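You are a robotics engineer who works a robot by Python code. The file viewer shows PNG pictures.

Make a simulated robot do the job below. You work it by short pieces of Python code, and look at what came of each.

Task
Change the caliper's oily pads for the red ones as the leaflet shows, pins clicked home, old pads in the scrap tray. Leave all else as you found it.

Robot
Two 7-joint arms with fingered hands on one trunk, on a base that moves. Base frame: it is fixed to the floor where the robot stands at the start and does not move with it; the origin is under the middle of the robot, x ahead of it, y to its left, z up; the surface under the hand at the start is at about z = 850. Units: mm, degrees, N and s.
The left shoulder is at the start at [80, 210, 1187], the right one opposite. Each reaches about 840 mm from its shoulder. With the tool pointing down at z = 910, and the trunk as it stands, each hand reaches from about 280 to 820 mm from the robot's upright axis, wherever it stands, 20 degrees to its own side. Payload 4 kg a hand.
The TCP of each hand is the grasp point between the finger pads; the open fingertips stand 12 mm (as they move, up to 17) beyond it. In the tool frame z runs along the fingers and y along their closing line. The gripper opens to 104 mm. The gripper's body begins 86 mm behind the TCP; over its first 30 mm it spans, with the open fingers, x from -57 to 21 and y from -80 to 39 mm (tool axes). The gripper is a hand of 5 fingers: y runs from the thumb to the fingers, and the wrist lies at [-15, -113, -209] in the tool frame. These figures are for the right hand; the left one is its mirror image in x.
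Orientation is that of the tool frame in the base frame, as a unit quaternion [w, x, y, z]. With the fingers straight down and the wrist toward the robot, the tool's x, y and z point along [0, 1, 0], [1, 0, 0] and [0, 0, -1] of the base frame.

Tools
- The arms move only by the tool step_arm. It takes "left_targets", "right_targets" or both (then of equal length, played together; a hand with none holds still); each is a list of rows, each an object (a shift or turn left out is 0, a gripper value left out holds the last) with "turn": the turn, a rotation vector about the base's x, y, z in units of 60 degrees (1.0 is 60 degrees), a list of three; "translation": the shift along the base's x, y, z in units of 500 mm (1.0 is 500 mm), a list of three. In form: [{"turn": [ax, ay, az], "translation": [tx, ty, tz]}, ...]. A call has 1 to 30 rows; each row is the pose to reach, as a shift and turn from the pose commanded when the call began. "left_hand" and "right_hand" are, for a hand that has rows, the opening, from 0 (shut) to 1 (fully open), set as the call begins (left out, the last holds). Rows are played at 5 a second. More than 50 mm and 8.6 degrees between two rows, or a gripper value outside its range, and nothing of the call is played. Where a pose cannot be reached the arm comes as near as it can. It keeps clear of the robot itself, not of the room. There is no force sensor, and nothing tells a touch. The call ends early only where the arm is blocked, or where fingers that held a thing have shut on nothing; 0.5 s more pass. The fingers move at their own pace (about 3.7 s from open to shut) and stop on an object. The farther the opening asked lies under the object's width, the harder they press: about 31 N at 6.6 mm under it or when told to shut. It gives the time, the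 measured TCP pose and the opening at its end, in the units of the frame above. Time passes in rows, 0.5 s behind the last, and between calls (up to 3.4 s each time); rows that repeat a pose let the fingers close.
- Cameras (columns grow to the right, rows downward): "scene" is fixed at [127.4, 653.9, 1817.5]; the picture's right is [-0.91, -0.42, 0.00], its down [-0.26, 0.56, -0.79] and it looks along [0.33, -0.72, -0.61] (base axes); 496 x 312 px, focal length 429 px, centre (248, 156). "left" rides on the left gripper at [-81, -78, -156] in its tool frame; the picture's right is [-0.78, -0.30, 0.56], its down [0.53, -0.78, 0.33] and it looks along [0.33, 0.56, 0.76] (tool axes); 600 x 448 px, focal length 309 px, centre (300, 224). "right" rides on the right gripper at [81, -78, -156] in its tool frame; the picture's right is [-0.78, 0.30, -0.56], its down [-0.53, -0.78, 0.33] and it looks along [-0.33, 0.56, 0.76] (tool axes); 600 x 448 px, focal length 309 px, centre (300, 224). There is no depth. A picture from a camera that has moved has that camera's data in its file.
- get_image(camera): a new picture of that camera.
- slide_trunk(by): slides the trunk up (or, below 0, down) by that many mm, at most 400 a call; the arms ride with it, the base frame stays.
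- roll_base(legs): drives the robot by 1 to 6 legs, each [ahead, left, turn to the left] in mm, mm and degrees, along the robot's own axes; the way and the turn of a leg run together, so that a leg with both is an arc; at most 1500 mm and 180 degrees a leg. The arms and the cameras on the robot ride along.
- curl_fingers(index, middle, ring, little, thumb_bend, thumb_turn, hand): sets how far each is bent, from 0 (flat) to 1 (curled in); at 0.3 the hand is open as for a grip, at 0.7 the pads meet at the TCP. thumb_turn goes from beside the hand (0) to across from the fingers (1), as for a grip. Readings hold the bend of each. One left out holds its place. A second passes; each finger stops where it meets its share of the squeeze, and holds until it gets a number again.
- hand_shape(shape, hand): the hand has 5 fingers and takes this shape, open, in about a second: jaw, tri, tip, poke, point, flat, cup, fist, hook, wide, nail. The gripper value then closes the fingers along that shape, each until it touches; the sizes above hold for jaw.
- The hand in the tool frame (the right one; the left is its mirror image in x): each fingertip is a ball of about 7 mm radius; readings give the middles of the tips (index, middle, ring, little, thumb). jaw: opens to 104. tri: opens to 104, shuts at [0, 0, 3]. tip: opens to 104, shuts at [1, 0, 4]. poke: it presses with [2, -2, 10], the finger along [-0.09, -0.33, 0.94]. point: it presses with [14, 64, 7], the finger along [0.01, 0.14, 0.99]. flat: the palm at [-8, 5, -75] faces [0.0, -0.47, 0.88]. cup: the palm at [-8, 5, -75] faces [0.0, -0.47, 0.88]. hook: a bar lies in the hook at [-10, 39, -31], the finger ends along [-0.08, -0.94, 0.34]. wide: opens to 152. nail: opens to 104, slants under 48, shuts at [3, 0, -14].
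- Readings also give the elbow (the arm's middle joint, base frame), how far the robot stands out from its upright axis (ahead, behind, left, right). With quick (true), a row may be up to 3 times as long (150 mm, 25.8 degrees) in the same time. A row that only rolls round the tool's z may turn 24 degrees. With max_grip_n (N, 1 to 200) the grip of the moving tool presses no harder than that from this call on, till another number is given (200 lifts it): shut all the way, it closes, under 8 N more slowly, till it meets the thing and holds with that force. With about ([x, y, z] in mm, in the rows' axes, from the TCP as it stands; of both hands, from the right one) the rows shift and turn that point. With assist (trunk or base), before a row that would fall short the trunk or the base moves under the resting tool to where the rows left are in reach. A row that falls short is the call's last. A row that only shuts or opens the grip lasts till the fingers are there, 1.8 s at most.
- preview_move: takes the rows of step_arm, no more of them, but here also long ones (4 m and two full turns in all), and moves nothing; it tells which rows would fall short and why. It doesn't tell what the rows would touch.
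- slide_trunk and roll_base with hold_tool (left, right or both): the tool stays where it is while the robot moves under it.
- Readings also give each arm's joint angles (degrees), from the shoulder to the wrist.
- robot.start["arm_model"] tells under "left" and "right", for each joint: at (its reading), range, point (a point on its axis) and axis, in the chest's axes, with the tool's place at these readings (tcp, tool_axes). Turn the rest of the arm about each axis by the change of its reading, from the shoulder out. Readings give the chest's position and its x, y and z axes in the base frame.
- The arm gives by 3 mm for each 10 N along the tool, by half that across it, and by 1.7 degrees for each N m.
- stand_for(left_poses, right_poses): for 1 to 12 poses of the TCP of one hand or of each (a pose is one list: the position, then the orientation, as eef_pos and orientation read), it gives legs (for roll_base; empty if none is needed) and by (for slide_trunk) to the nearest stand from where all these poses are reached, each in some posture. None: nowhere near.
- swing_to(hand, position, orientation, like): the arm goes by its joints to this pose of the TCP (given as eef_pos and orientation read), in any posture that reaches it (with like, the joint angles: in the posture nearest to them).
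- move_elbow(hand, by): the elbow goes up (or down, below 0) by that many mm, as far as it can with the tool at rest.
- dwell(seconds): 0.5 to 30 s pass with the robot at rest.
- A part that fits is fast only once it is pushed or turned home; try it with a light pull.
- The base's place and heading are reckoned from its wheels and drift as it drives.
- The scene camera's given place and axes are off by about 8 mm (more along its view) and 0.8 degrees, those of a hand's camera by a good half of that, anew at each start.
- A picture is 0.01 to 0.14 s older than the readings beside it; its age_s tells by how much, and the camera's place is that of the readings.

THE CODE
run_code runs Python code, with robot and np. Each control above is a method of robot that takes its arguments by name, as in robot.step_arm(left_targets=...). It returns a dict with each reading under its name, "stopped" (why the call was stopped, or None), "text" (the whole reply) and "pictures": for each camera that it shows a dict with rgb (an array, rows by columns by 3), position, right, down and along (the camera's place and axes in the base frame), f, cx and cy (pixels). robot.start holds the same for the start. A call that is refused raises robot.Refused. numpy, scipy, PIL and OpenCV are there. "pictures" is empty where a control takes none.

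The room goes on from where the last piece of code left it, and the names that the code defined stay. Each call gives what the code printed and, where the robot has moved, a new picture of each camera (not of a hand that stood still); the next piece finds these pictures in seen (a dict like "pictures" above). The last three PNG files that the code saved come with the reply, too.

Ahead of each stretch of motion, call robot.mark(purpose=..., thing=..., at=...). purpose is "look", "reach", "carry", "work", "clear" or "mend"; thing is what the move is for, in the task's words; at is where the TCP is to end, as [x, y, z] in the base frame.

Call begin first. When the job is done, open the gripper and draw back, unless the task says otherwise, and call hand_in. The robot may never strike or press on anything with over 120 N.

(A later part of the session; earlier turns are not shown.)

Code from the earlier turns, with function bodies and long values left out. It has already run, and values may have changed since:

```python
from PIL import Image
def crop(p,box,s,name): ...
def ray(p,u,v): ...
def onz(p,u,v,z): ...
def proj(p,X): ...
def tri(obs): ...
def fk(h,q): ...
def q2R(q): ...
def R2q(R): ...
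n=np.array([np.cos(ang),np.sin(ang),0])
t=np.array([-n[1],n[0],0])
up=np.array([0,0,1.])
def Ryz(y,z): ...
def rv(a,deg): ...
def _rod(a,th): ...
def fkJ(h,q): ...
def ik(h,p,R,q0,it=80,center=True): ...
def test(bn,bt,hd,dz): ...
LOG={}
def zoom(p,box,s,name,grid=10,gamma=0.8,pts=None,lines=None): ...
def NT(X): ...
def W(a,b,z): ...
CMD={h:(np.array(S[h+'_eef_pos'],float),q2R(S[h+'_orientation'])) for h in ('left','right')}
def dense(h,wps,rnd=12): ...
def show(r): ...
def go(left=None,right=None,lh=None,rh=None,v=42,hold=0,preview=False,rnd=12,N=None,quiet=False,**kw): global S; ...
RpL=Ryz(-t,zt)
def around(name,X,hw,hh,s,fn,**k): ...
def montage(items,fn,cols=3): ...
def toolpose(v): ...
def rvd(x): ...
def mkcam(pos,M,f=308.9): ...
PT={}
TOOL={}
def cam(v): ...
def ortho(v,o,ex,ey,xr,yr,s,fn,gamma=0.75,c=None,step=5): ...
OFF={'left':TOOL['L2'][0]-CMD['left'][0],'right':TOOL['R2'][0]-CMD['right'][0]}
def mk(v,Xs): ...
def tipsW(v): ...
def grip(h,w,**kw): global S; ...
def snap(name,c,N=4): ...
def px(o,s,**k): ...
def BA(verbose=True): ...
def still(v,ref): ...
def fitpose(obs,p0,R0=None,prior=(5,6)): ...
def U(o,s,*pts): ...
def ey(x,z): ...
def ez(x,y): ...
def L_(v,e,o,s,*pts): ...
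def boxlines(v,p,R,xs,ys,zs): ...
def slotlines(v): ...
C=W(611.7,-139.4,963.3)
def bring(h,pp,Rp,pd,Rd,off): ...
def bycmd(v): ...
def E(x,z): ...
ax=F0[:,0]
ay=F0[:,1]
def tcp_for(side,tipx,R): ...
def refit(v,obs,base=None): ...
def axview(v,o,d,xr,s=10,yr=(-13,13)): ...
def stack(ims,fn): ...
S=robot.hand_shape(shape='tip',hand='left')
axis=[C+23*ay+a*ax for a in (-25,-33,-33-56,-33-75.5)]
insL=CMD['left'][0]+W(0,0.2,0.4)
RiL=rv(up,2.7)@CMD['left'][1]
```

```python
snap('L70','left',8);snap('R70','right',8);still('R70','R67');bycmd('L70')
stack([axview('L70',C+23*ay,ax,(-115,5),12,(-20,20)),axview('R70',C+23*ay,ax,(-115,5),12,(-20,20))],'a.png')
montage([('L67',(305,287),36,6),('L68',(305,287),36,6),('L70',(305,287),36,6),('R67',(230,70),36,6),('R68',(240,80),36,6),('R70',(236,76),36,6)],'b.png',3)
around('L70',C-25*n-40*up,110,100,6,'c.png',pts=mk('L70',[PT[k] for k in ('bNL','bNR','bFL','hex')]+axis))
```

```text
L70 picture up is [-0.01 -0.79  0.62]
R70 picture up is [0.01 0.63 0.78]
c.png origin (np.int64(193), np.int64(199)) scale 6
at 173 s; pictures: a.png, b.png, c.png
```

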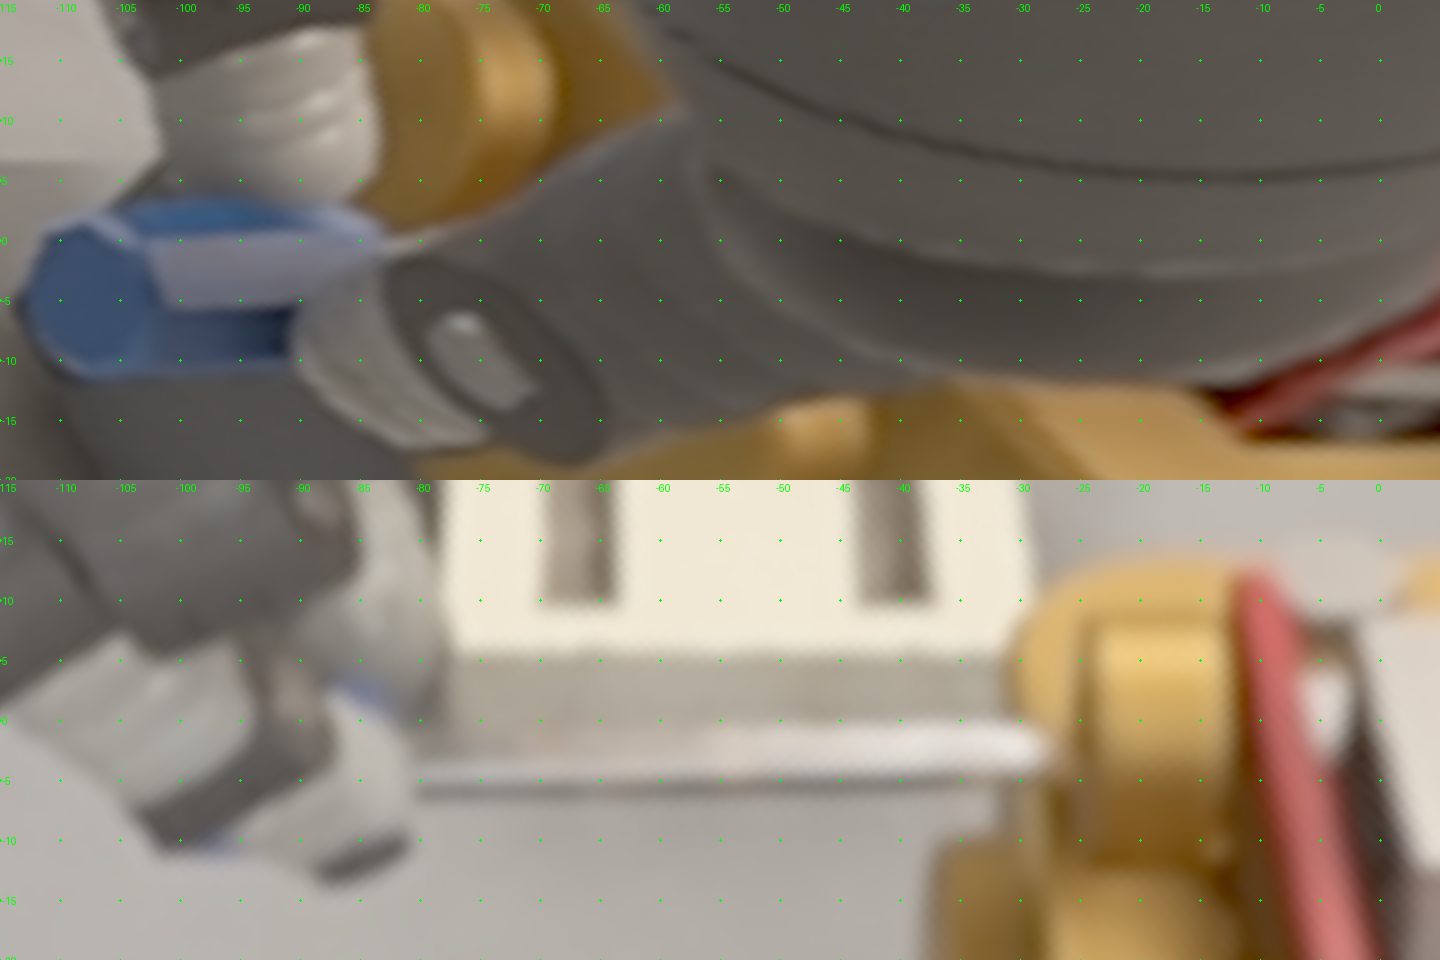

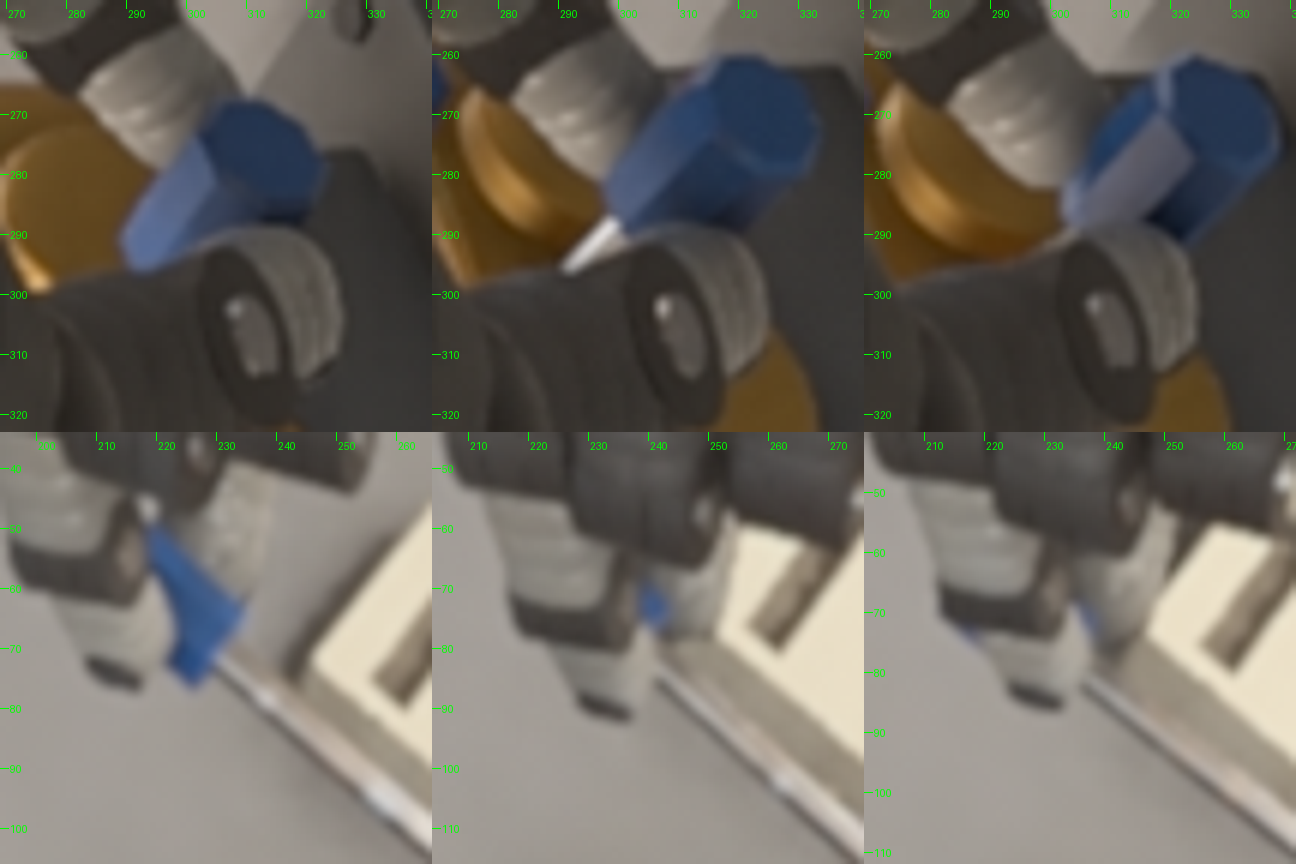

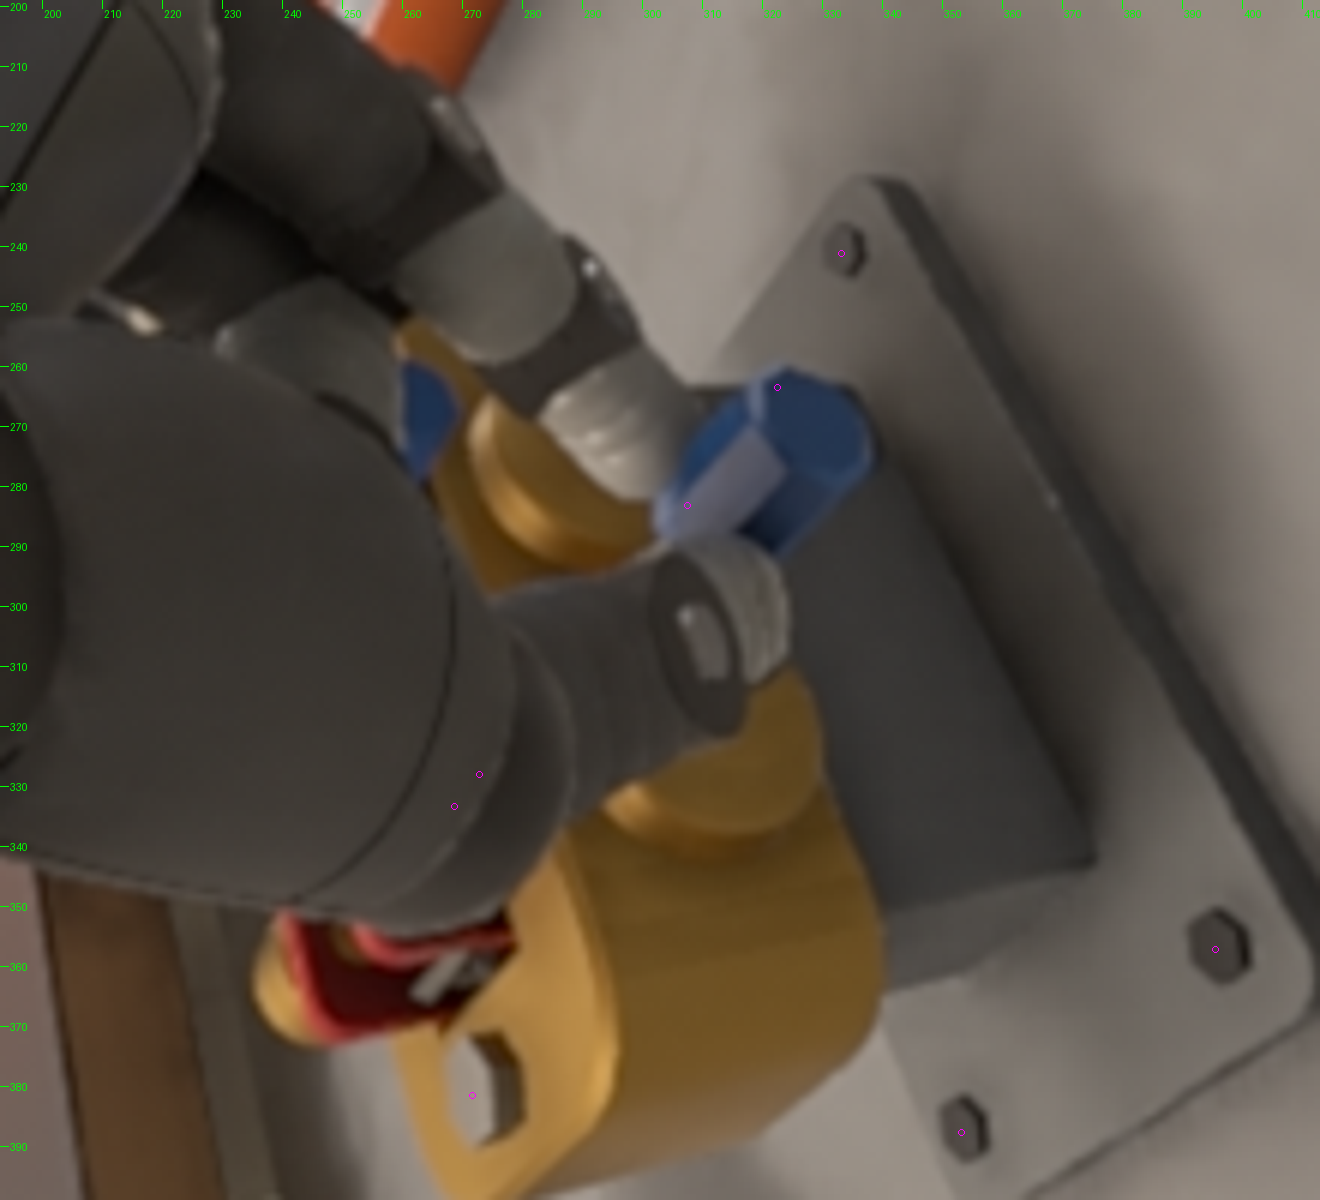

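```python
p0=CMD['left'][0].copy();R0=CMD['left'][1].copy()
Rh=rv(up,0.95)@rv(t,1.6)@R0;Rf=rv(up,1.9)@rv(t,3.2)@R0
go(left=[(p0+2*ax+W(0,0.1,3.15),Rh),(p0+7*ax+W(0,-0.95,4.9),Rf)],N=3,rnd=1)
snap('L71','left');snap('R71','right');still('R71','R67');bycmd('L71');print(NT(toolpose('L71')[0]-CMD['left'][0]))
stack([axview('L71',C+23*ay,ax,(-110,10),12,(-20,20)),axview('R71',C+23*ay,ax,(-110,10),12,(-20,20))],'a.png')
```

```text
t 173.8 stopped None
  left NT [ 530.38 -115.86  973.4 ] dev [-1.73  3.71  2.96] [ 0.1   0.03 -0.08] w 7.7 tips [-0.9, 9.8, 4.2] [-0.9, -10.7, 3.1] q [ 42.  34. -90.  97.  46. -54. -52.]
  right NT [ 633.62 -279.47 1001.9 ] dev [-1.38  0.53  1.9 ] [-0.04 -0.36 -0.13] w 25.8 tips [0.1, 18.8, 4.6] [-0.7, -21.0, 2.0] q [ 36.  51. -55.  60.  76. -87. -80.]
[-1.1   3.04  3.25]
L71 picture up is [-0.01 -0.84  0.55]
R71 picture up is [0.01 0.63 0.78]
at 174 s; pictures: scene, left, a.png
```

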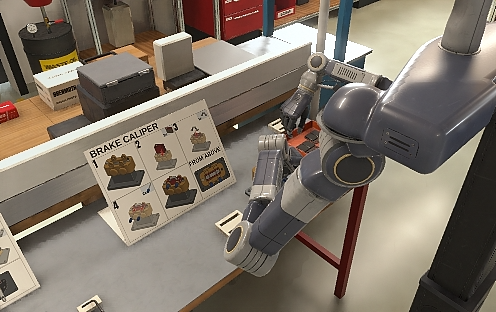

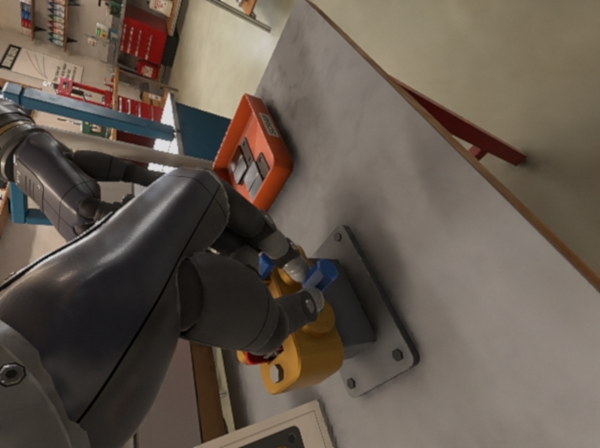

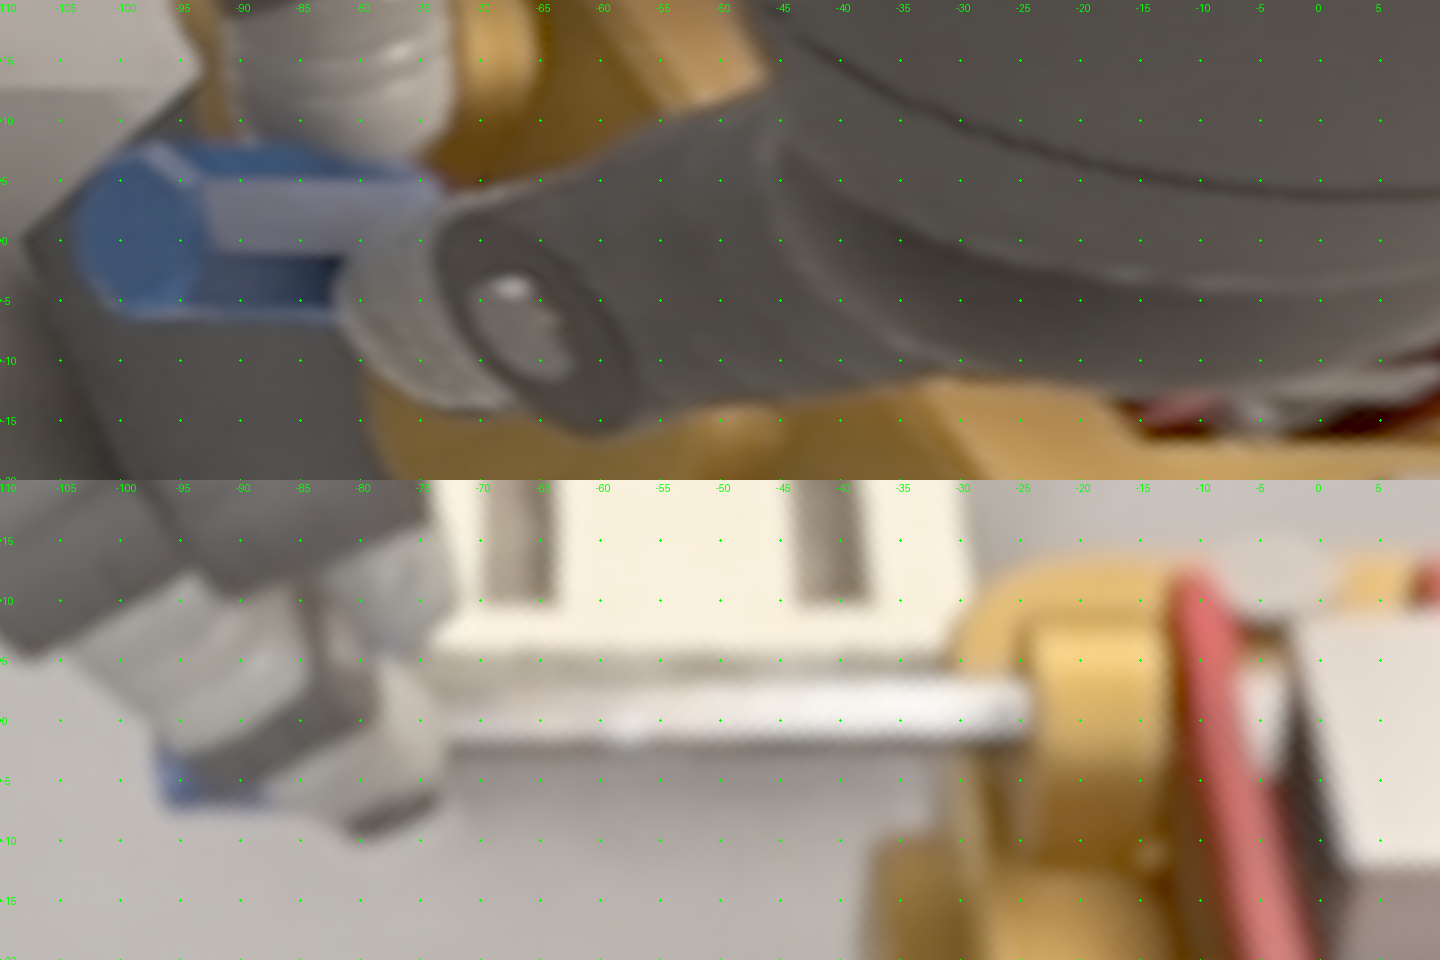

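```python
robot.mark(purpose="work",thing="left pin",at=(CMD['left'][0]+18*ax).tolist())
go(left=[(CMD['left'][0]+18*ax-0.6*up,None)],v=5)
snap('L72','left');snap('R72','right');still('R72','R67');bycmd('L72');print(NT(toolpose('L72')[0]-CMD['left'][0]))
stack([axview('L72',C+23*ay,ax,(-92,28),12,(-20,20)),axview('R72',C+23*ay,ax,(-92,28),12,(-20,20))],'a.png')
```

```text
t 175.0 stopped None
  left NT [ 547.65 -117.02  972.9 ] dev [-2.46  2.7   3.06] [ 0.15 -0.1  -0.21] w 8.8 tips [-0.9, 9.8, 4.2] [-0.7, -11.0, 2.4] q [ 39.  37. -87.  93.  49. -53. -53.]
  right NT [ 633.71 -279.43 1001.8 ] dev [-1.29  0.57  1.8 ] [ 0.07 -0.34 -0.13] w 25.8 tips [0.1, 18.8, 4.6] [-0.7, -21.0, 2.0] q [ 36.  51. -55.  60.  76. -87. -80.]
[-2.42  2.14  3.55]
L72 picture up is [-0.01 -0.83  0.55]
R72 picture up is [0.01 0.63 0.78]
at 175 s; pictures: scene, left, a.png
```

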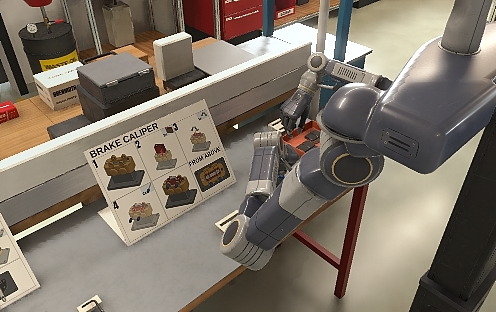

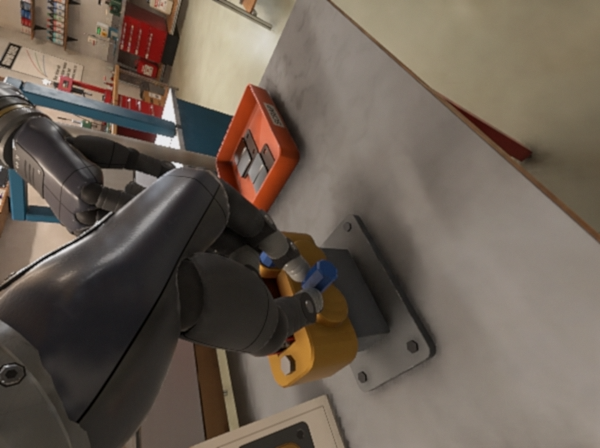

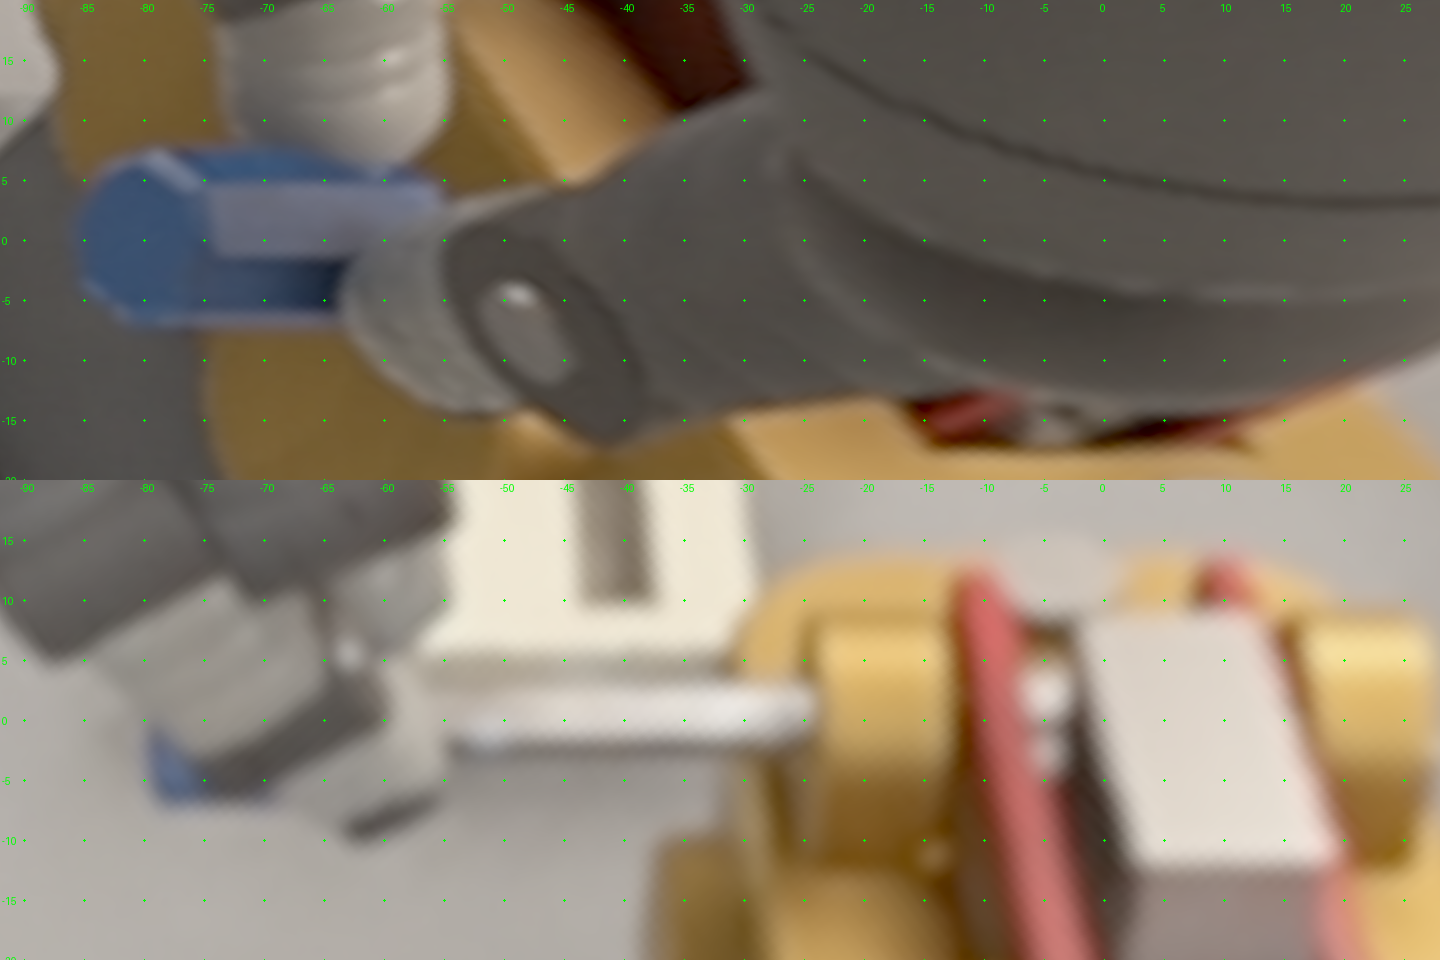

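```python
r=go(left=[(CMD['left'][0]+5.5*ax,None)],v=4)
snap('L73','left');snap('R73','right');still('R73','R67');bycmd('L73');print(NT(toolpose('L73')[0]-CMD['left'][0]))
robot.mark(purpose="mend",thing="left pin",at=(CMD['left'][0]-7*ax-5*up).tolist())
grip('left',23)
snap('L74','left');snap('R74','right');still('R74','R67');bycmd('L74');print(NT(toolpose('L74')[0]-CMD['left'][0]))
stack([axview('R73',C+23*ay,ax,(-92,28),12,(-15,15)),axview('L74',C+23*ay,ax,(-92,28),12,(-20,20)),axview('R74',C+23*ay,ax,(-92,28),12,(-20,20))],'a.png')
```

```text
t 175.8 stopped None
  left NT [ 551.52 -116.66  971.6 ] dev [-4.09  3.11  1.76] [-0.03  0.12 -0.11] w 6.7 tips [-0.9, 9.8, 4.2] [-0.8, -10.0, 2.8] q [ 38.  37. -86.  92.  50. -53. -53.]
  right NT [ 633.13 -279.35 1002.1 ] dev [-1.87  0.65  2.1 ] [-0.02 -0.47 -0.24] w 25.8 tips [0.1, 18.8, 4.6] [-0.7, -21.0, 2.0] q [ 36.  51. -55.  60.  76. -87. -80.]
[-3.74  2.37  1.78]
t 177.3 stopped None
  left NT [ 554.46 -115.4   971.9 ] dev [-1.15  4.38  2.06] [ 0.15 -0.1  -0.21] w 22.8 tips [0.1, 18.5, 4.2] [-0.4, -18.7, 2.6] q [ 38.  37. -86.  92.  50. -53. -53.]
  right NT [ 633.71 -279.43 1001.7 ] dev [-1.29  0.57  1.7 ] [ 0.05 -0.22 -0.24] w 25.8 tips [0.1, 18.8, 4.6] [-0.7, -21.0, 2.0] q [ 36.  51. -55.  60.  76. -87. -80.]
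[-1.19  3.44  2.11]
R73 picture up is [0.01 0.63 0.78]
L74 picture up is [-0.01 -0.84  0.55]
R74 picture up is [0.01 0.63 0.78]
at 177 s; pictures: scene, left, a.png
```

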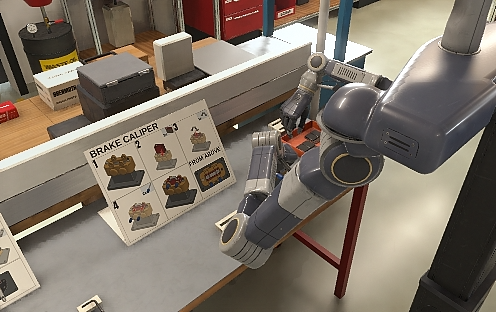

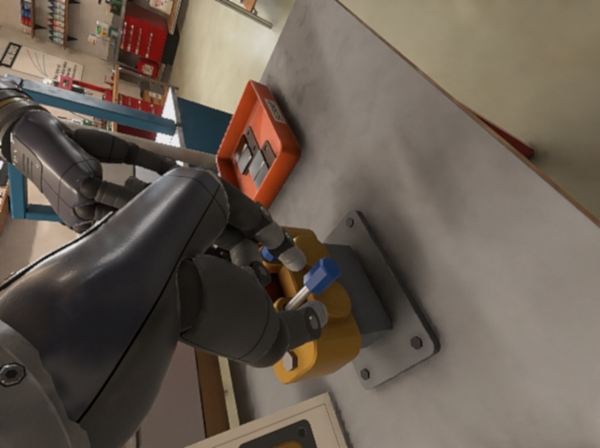

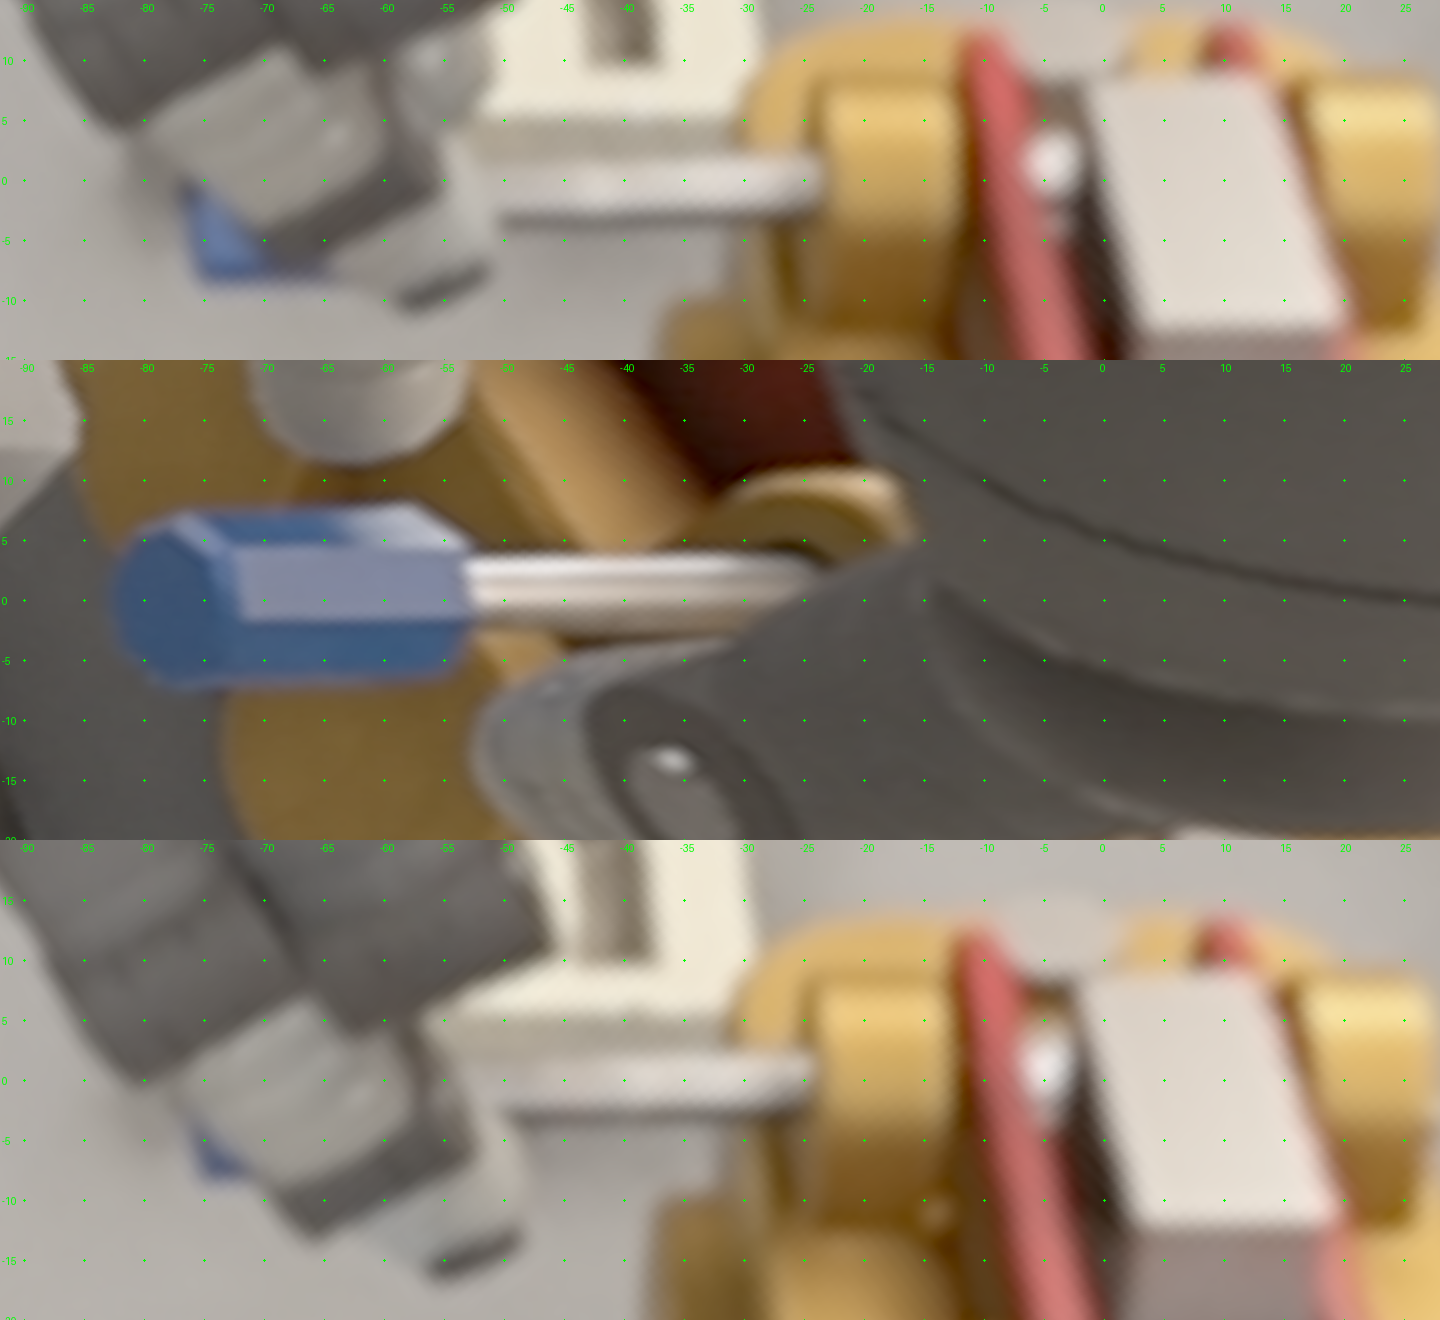

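```python
print(NT(CMD['left'][0]), OFF['left'])
R=rv(up,-0.5)@RpL
q=tcp_for(1,-1.5,R)-0.8*up-OFF['left']
d=q-CMD['left'][0]
print(d@ax,d@ay,d@up)
snap('L75','left'); snap('R75','right'); snap('S75','scene')
```

```text
[ 555.62 -119.77  969.84] [-0.52  3.26  2.4 ]
-12.016905993137811 1.0893815013820627 -5.8839027521290745
at 177 s; pictures: none, as the robot has not moved
```

```python
still('R75','R67')
Image.fromarray(np.asarray(LOG['L75']['rgb']).astype(np.uint8)).resize((1200,896),Image.LANCZOS).save('a.png')
Image.fromarray(np.asarray(LOG['R75']['rgb']).astype(np.uint8)).resize((1200,896),Image.LANCZOS).save('b.png')
Image.fromarray(np.asarray(LOG['S75']['rgb']).astype(np.uint8)).resize((1488,936),Image.LANCZOS).save('c.png')
print(S['text'])
```

```text
clock: 177.3
left_eef_pos: [463.6, -325.3, 971.9]
left_orientation: [0.044, 0.956, -0.218, 0.19]
left_grip_width: 22.8
left_shape: tip
left_bend: [0.6, 0.94, 0.97, 0.97, 0.61, 1.0]
left_fingertips: [[0.1, 18.5, 4.2], [8.1, -4.3, -48.6], [24.4, -6.1, -58.5], [37.1, -6.9, -63.3], [-0.4, -18.7, 2.6]]
left_joint angles: [38.1, 37.1, -86.5, 92.2, 49.8, -52.9, -53.4]
left_elbow: [379.3, 98.7, 1135.5]
right_eef_pos: [471.5, -507.3, 1001.7]
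right_orientation: [0.002, 0.204, 0.979, 0.0]
right_grip_width: 25.8
right_shape: tip
right_bend: [0.6, 0.93, 0.95, 0.96, 0.61, 1.0]
right_fingertips: [[0.1, 18.8, 4.6], [-8.8, -4.1, -47.2], [-25.0, -5.8, -56.1], [-37.2, -8.0, -61.3], [-0.7, -21.0, 2.0]]
right_joint angles: [36.1, 50.8, -55.3, 59.9, 76.1, -86.8, -80.4]
right_elbow: [143.1, -559.2, 1174.6]
left joints allow a turn about the tool's z of: [180.0, -220.0]
trunk travel left (down, up): [-750.0, 90.0]
robot x, y, heading: [53.2, -130.8, -23.5]
stands out: [597.0, 270.0, 410.0, 428.0]
chest position: [55.6, -133.0, 1374.8]
chest axes: [[0.9187, -0.395, -0.0028], [0.395, 0.9187, 0.0004], [0.0024, -0.0015, 1.0]]
at 177 s; pictures: a.png, b.png, c.png
```

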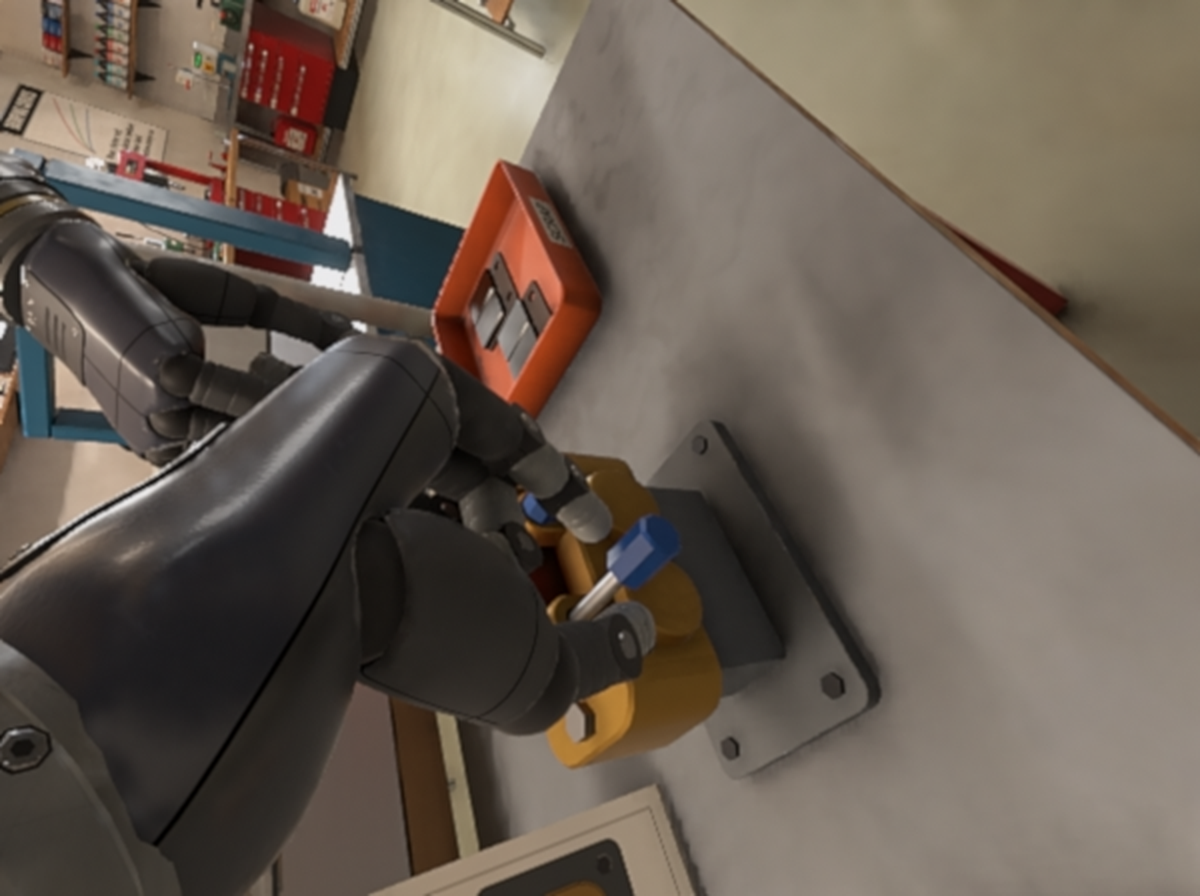

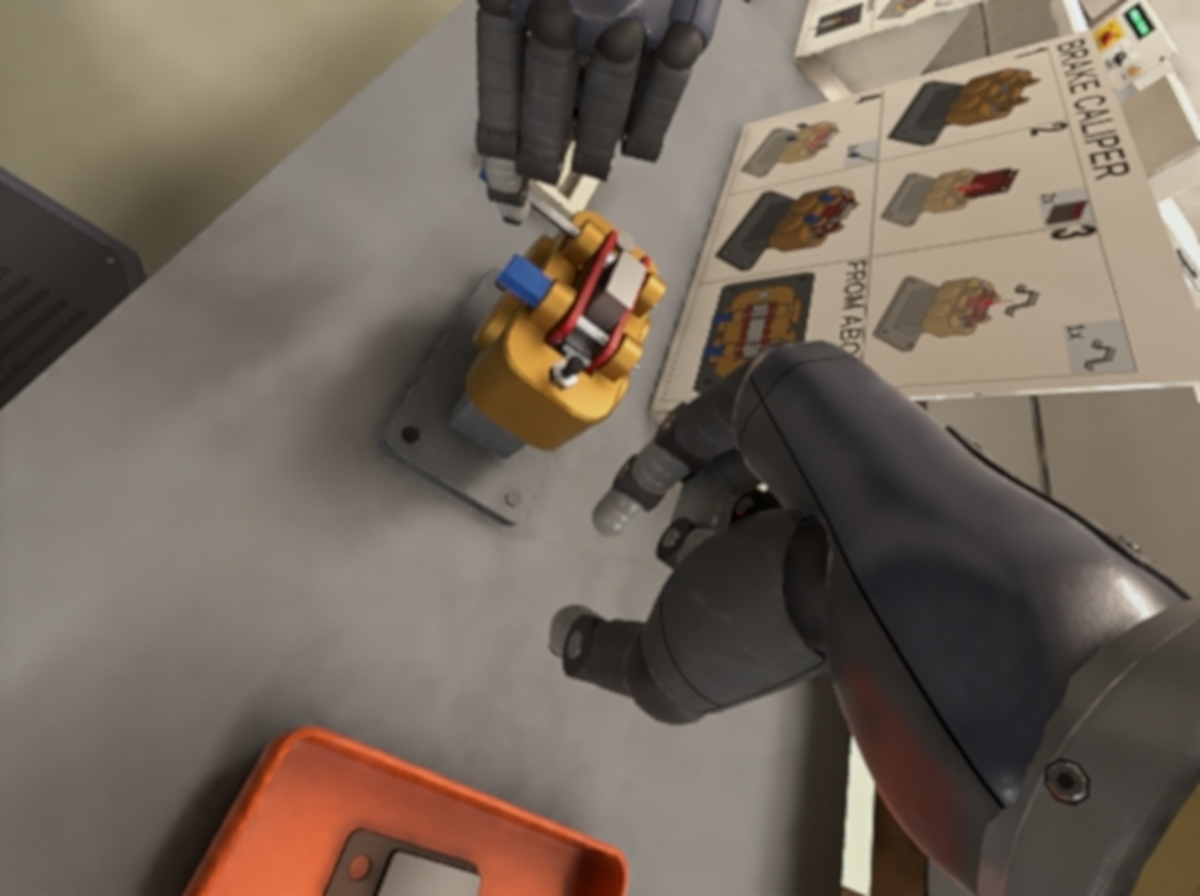

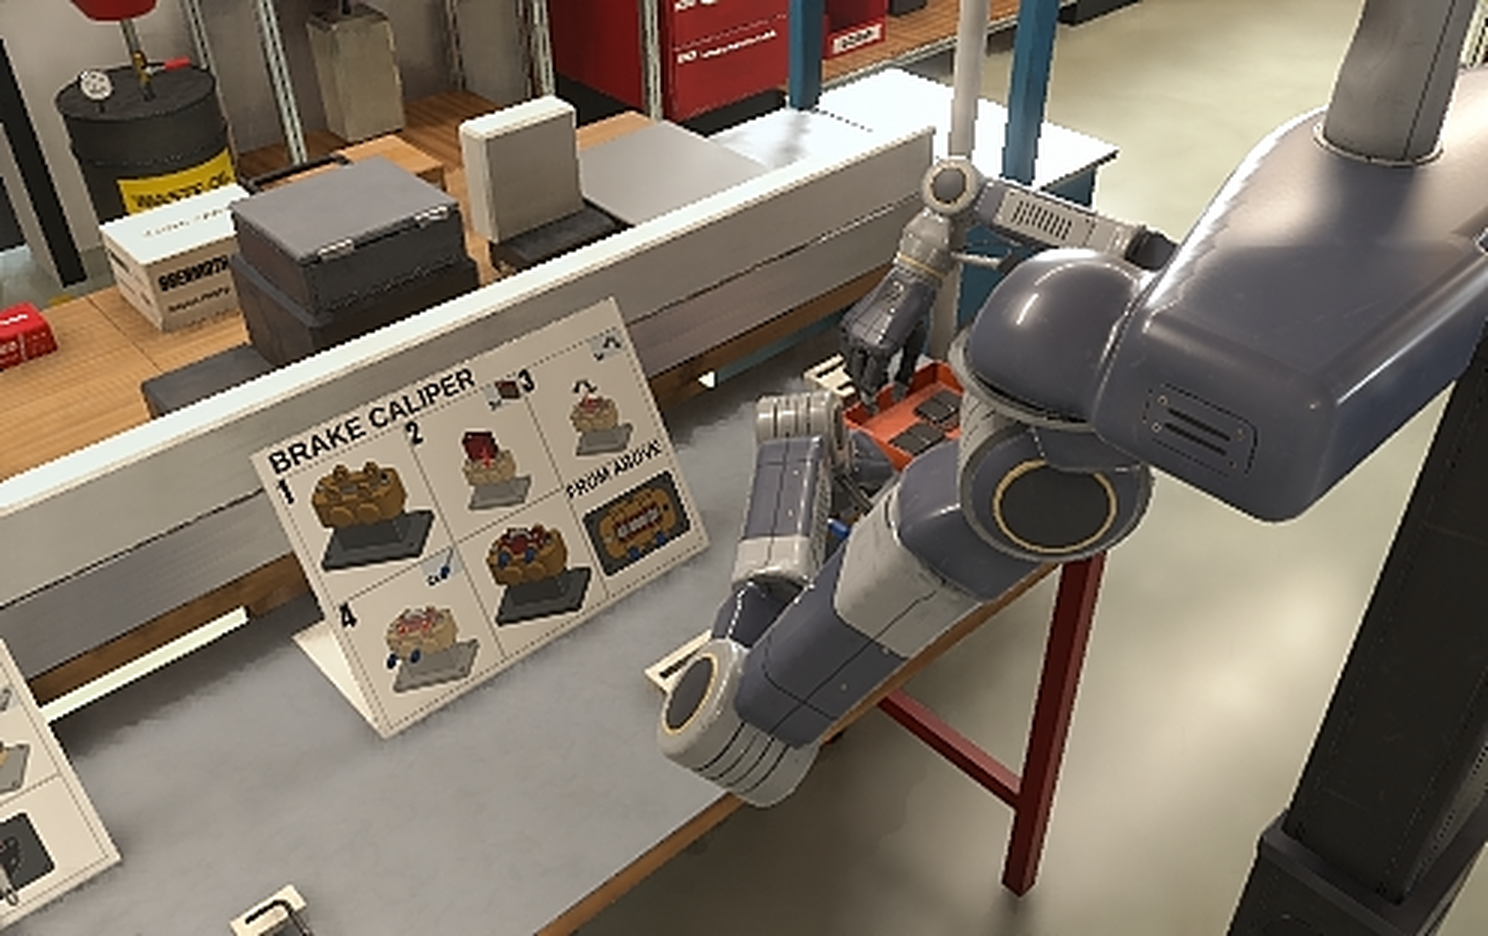

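```python
R=rv(up,-0.5)@RpL
q=tcp_for(1,-1.5,R)-0.8*up-OFF['left']
robot.mark(purpose='reach',thing='left pin',at=(q+OFF['left']).tolist())
go(left=[(q,R)],v=8)
snap('L76','left'); snap('R76','right'); still('R76','R67')
pL=np.array(S['left_eef_pos']); d=pL-(C+23*ay); print('tcp in pin frame',d@ax,d@ay,d@up)
d=tcp_for(1,-1.5,R)-(C+23*ay); print('want',d@ax,d@ay,d@up)
around('L76',C+23*ay-66*ax,90,70,6,'a.png')
around('R76',C+23*ay-40*ax,70,55,8,'b.png')
around('L4',C+23*ay-35*ax,90,70,6,'c.png')
```

```text
t 178.3 stopped None
  left NT [ 541.75 -115.21  965.6 ] dev [-1.86  3.37  1.65] [ 0.31  0.15 -0.13] w 23.2 tips [0.1, 18.5, 4.2] [-0.4, -18.7, 2.6] q [ 43.  33. -90.  96.  42. -52. -51.]
  right NT [ 633.52 -279.51 1001.8 ] dev [-1.48  0.49  1.8 ] [ 0.05 -0.22 -0.24] w 25.8 tips [0.1, 18.8, 4.6] [-0.7, -21.0, 2.0] q [ 36.  51. -55.  60.  76. -87. -80.]
tcp in pin frame -70.15656815630611 0.5805545833415414 2.300000000000068
want -70.06368756844054 -8.735548827311806e-15 3.853338812035645
a.png origin (np.int64(215), np.int64(213)) scale 6
b.png origin (np.int64(207), np.int64(46)) scale 8
c.png origin (np.int64(216), np.int64(212)) scale 6
at 178 s; pictures: scene, left, a.png, b.png, c.png
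```

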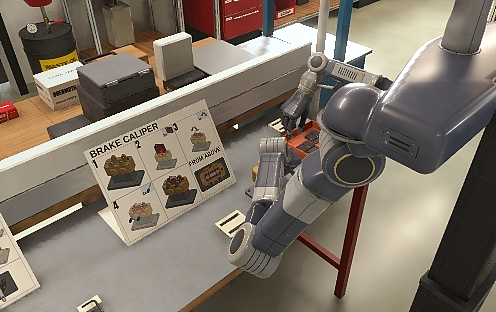

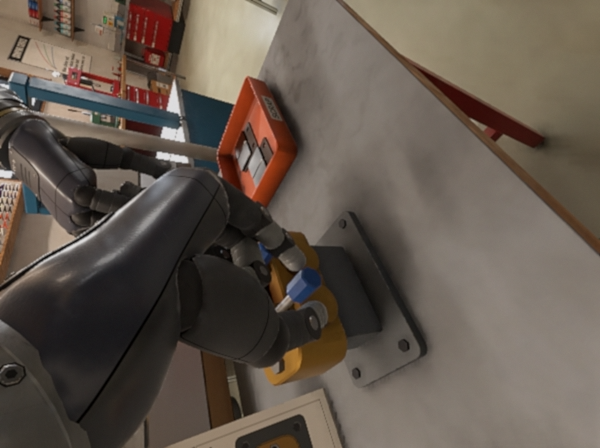

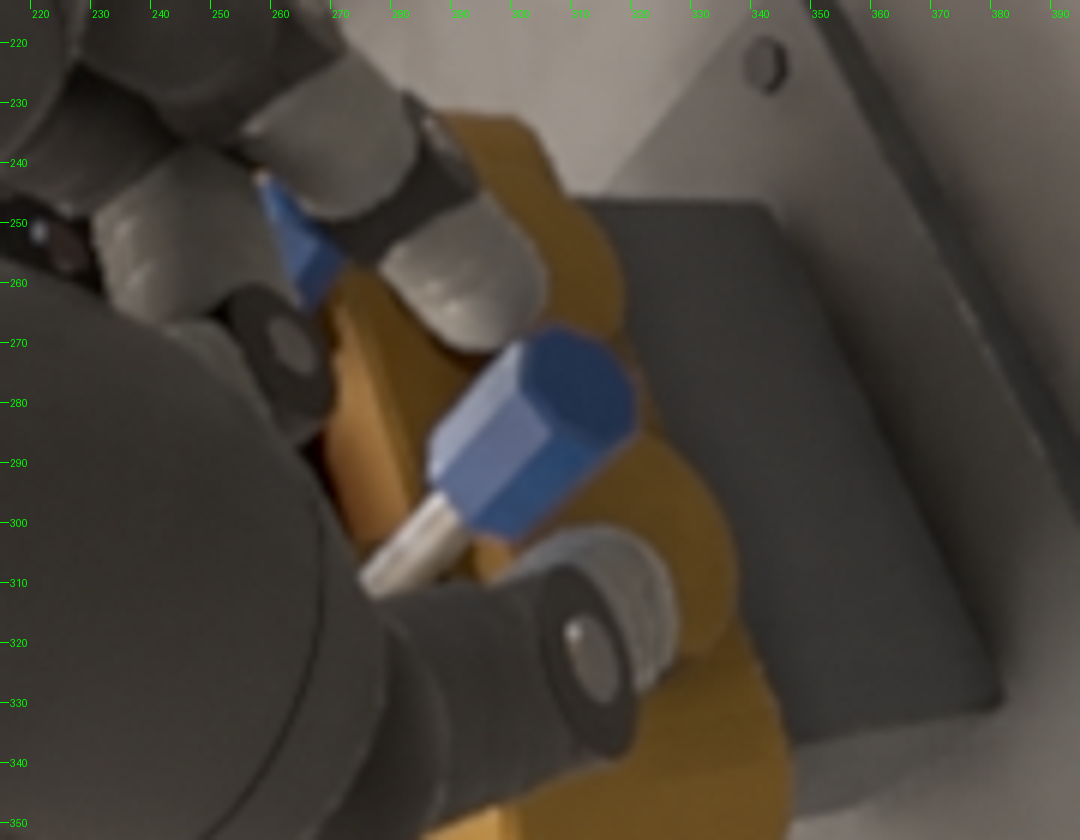

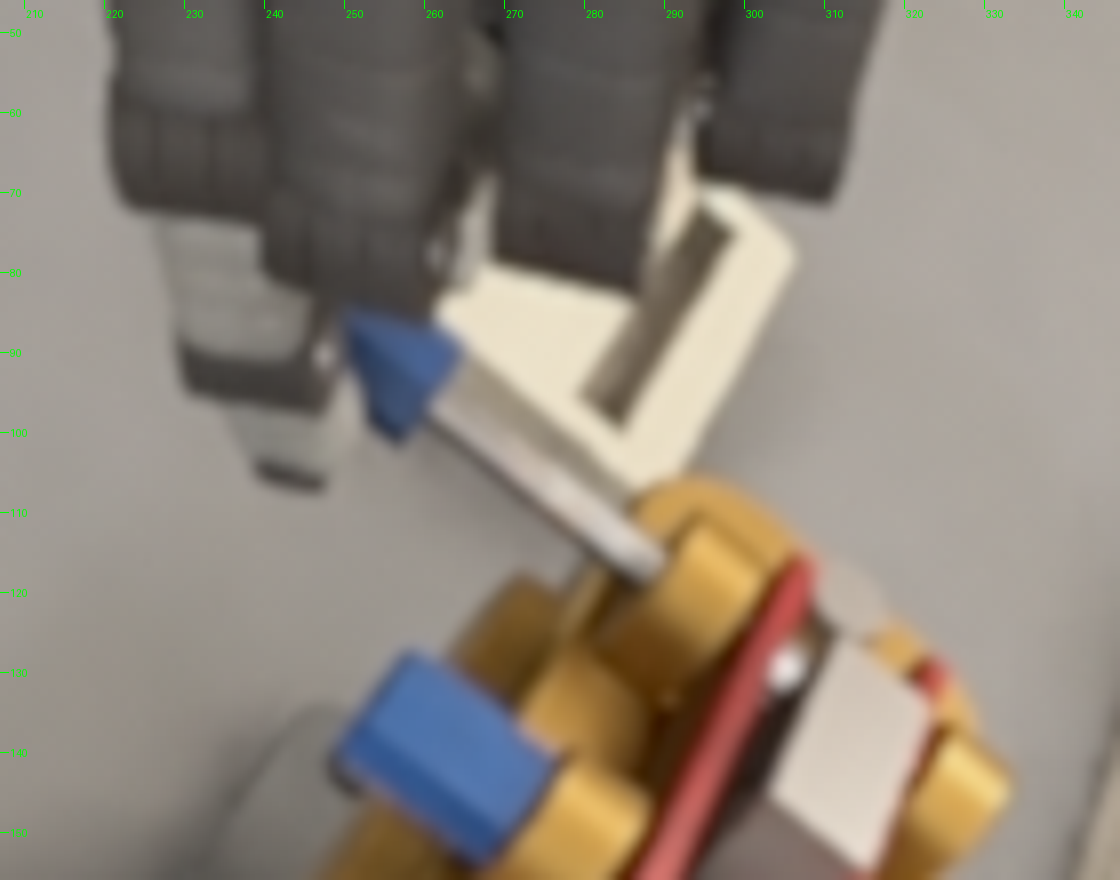

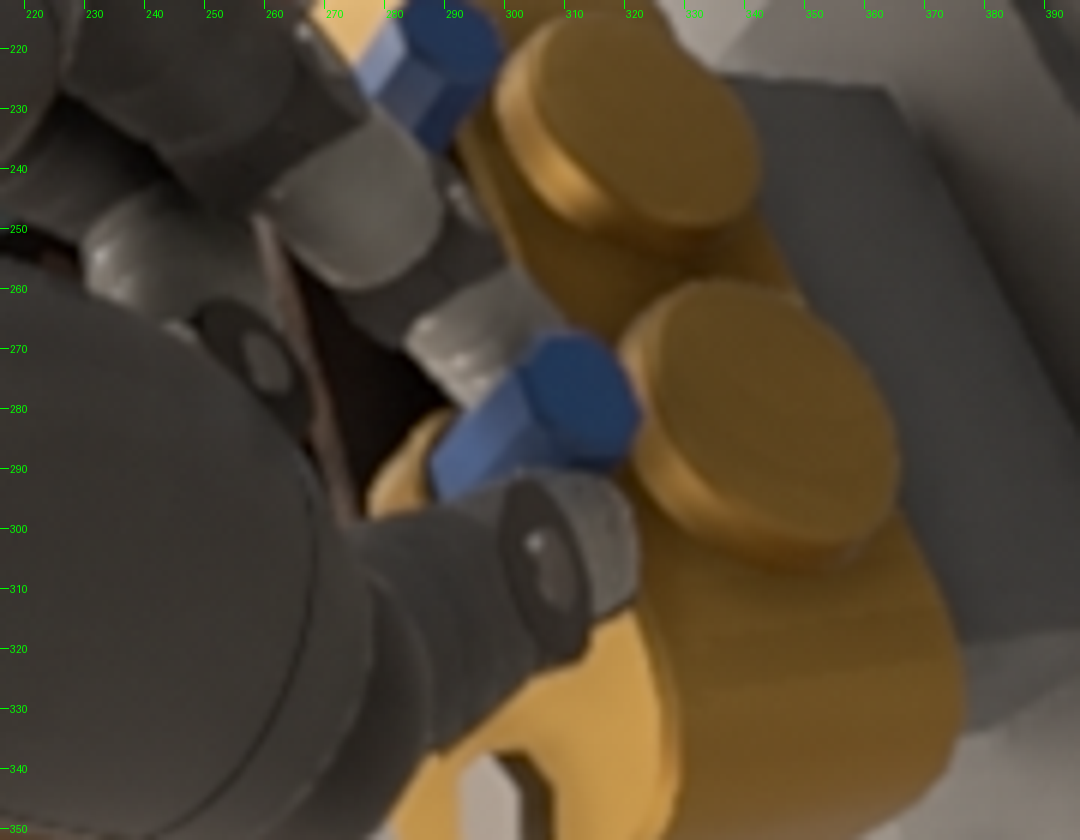

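```python
grip('left',0,max_grip_n=30)
snap('L77','left'); snap('R77','right'); still('R77','R67')
pL=np.array(S['left_eef_pos']); d=pL-(C+23*ay); print('tcp in pin frame',d@ax,d@ay,d@up)
around('L77',C+23*ay-66*ax,90,70,6,'a.png')
around('R77',C+23*ay-20*ax,70,55,8,'b.png')
stack([axview('R76',C+23*ay,ax,(-85,40),8),axview('R77',C+23*ay,ax,(-85,40),8),axview('L76',C+23*ay,ax,(-85,40),8),axview('L77',C+23*ay,ax,(-85,40),8)],'c.png')
```

```text
t 179.8 stopped None
  left NT [ 542.49 -114.89  966.7 ] dev [-1.12  3.69  2.75] [ 0.31  0.15 -0.13] w 6.6 tips [-0.9, 10.5, 4.5] [-0.3, -11.2, 2.6] q [ 43.  33. -90.  96.  42. -52. -51.]
  right NT [ 633.47 -279.64 1001.9 ] dev [-1.53  0.36  1.9 ] [-0.04 -0.36 -0.13] w 25.8 tips [0.1, 18.8, 4.6] [-0.7, -21.0, 2.0] q [ 36.  51. -55.  60.  76. -87. -80.]
tcp in pin frame -69.42460042202623 0.903390820423457 3.400000000000091
a.png origin (np.int64(215), np.int64(215)) scale 6
b.png origin (np.int64(224), np.int64(60)) scale 8
R76 picture up is [0.01 0.63 0.78]
R77 picture up is [0.01 0.63 0.78]
L76 picture up is [-0.01 -0.82  0.57]
L77 picture up is [-0.01 -0.82  0.57]
at 180 s; pictures: scene, left, a.png, b.png, c.png
```

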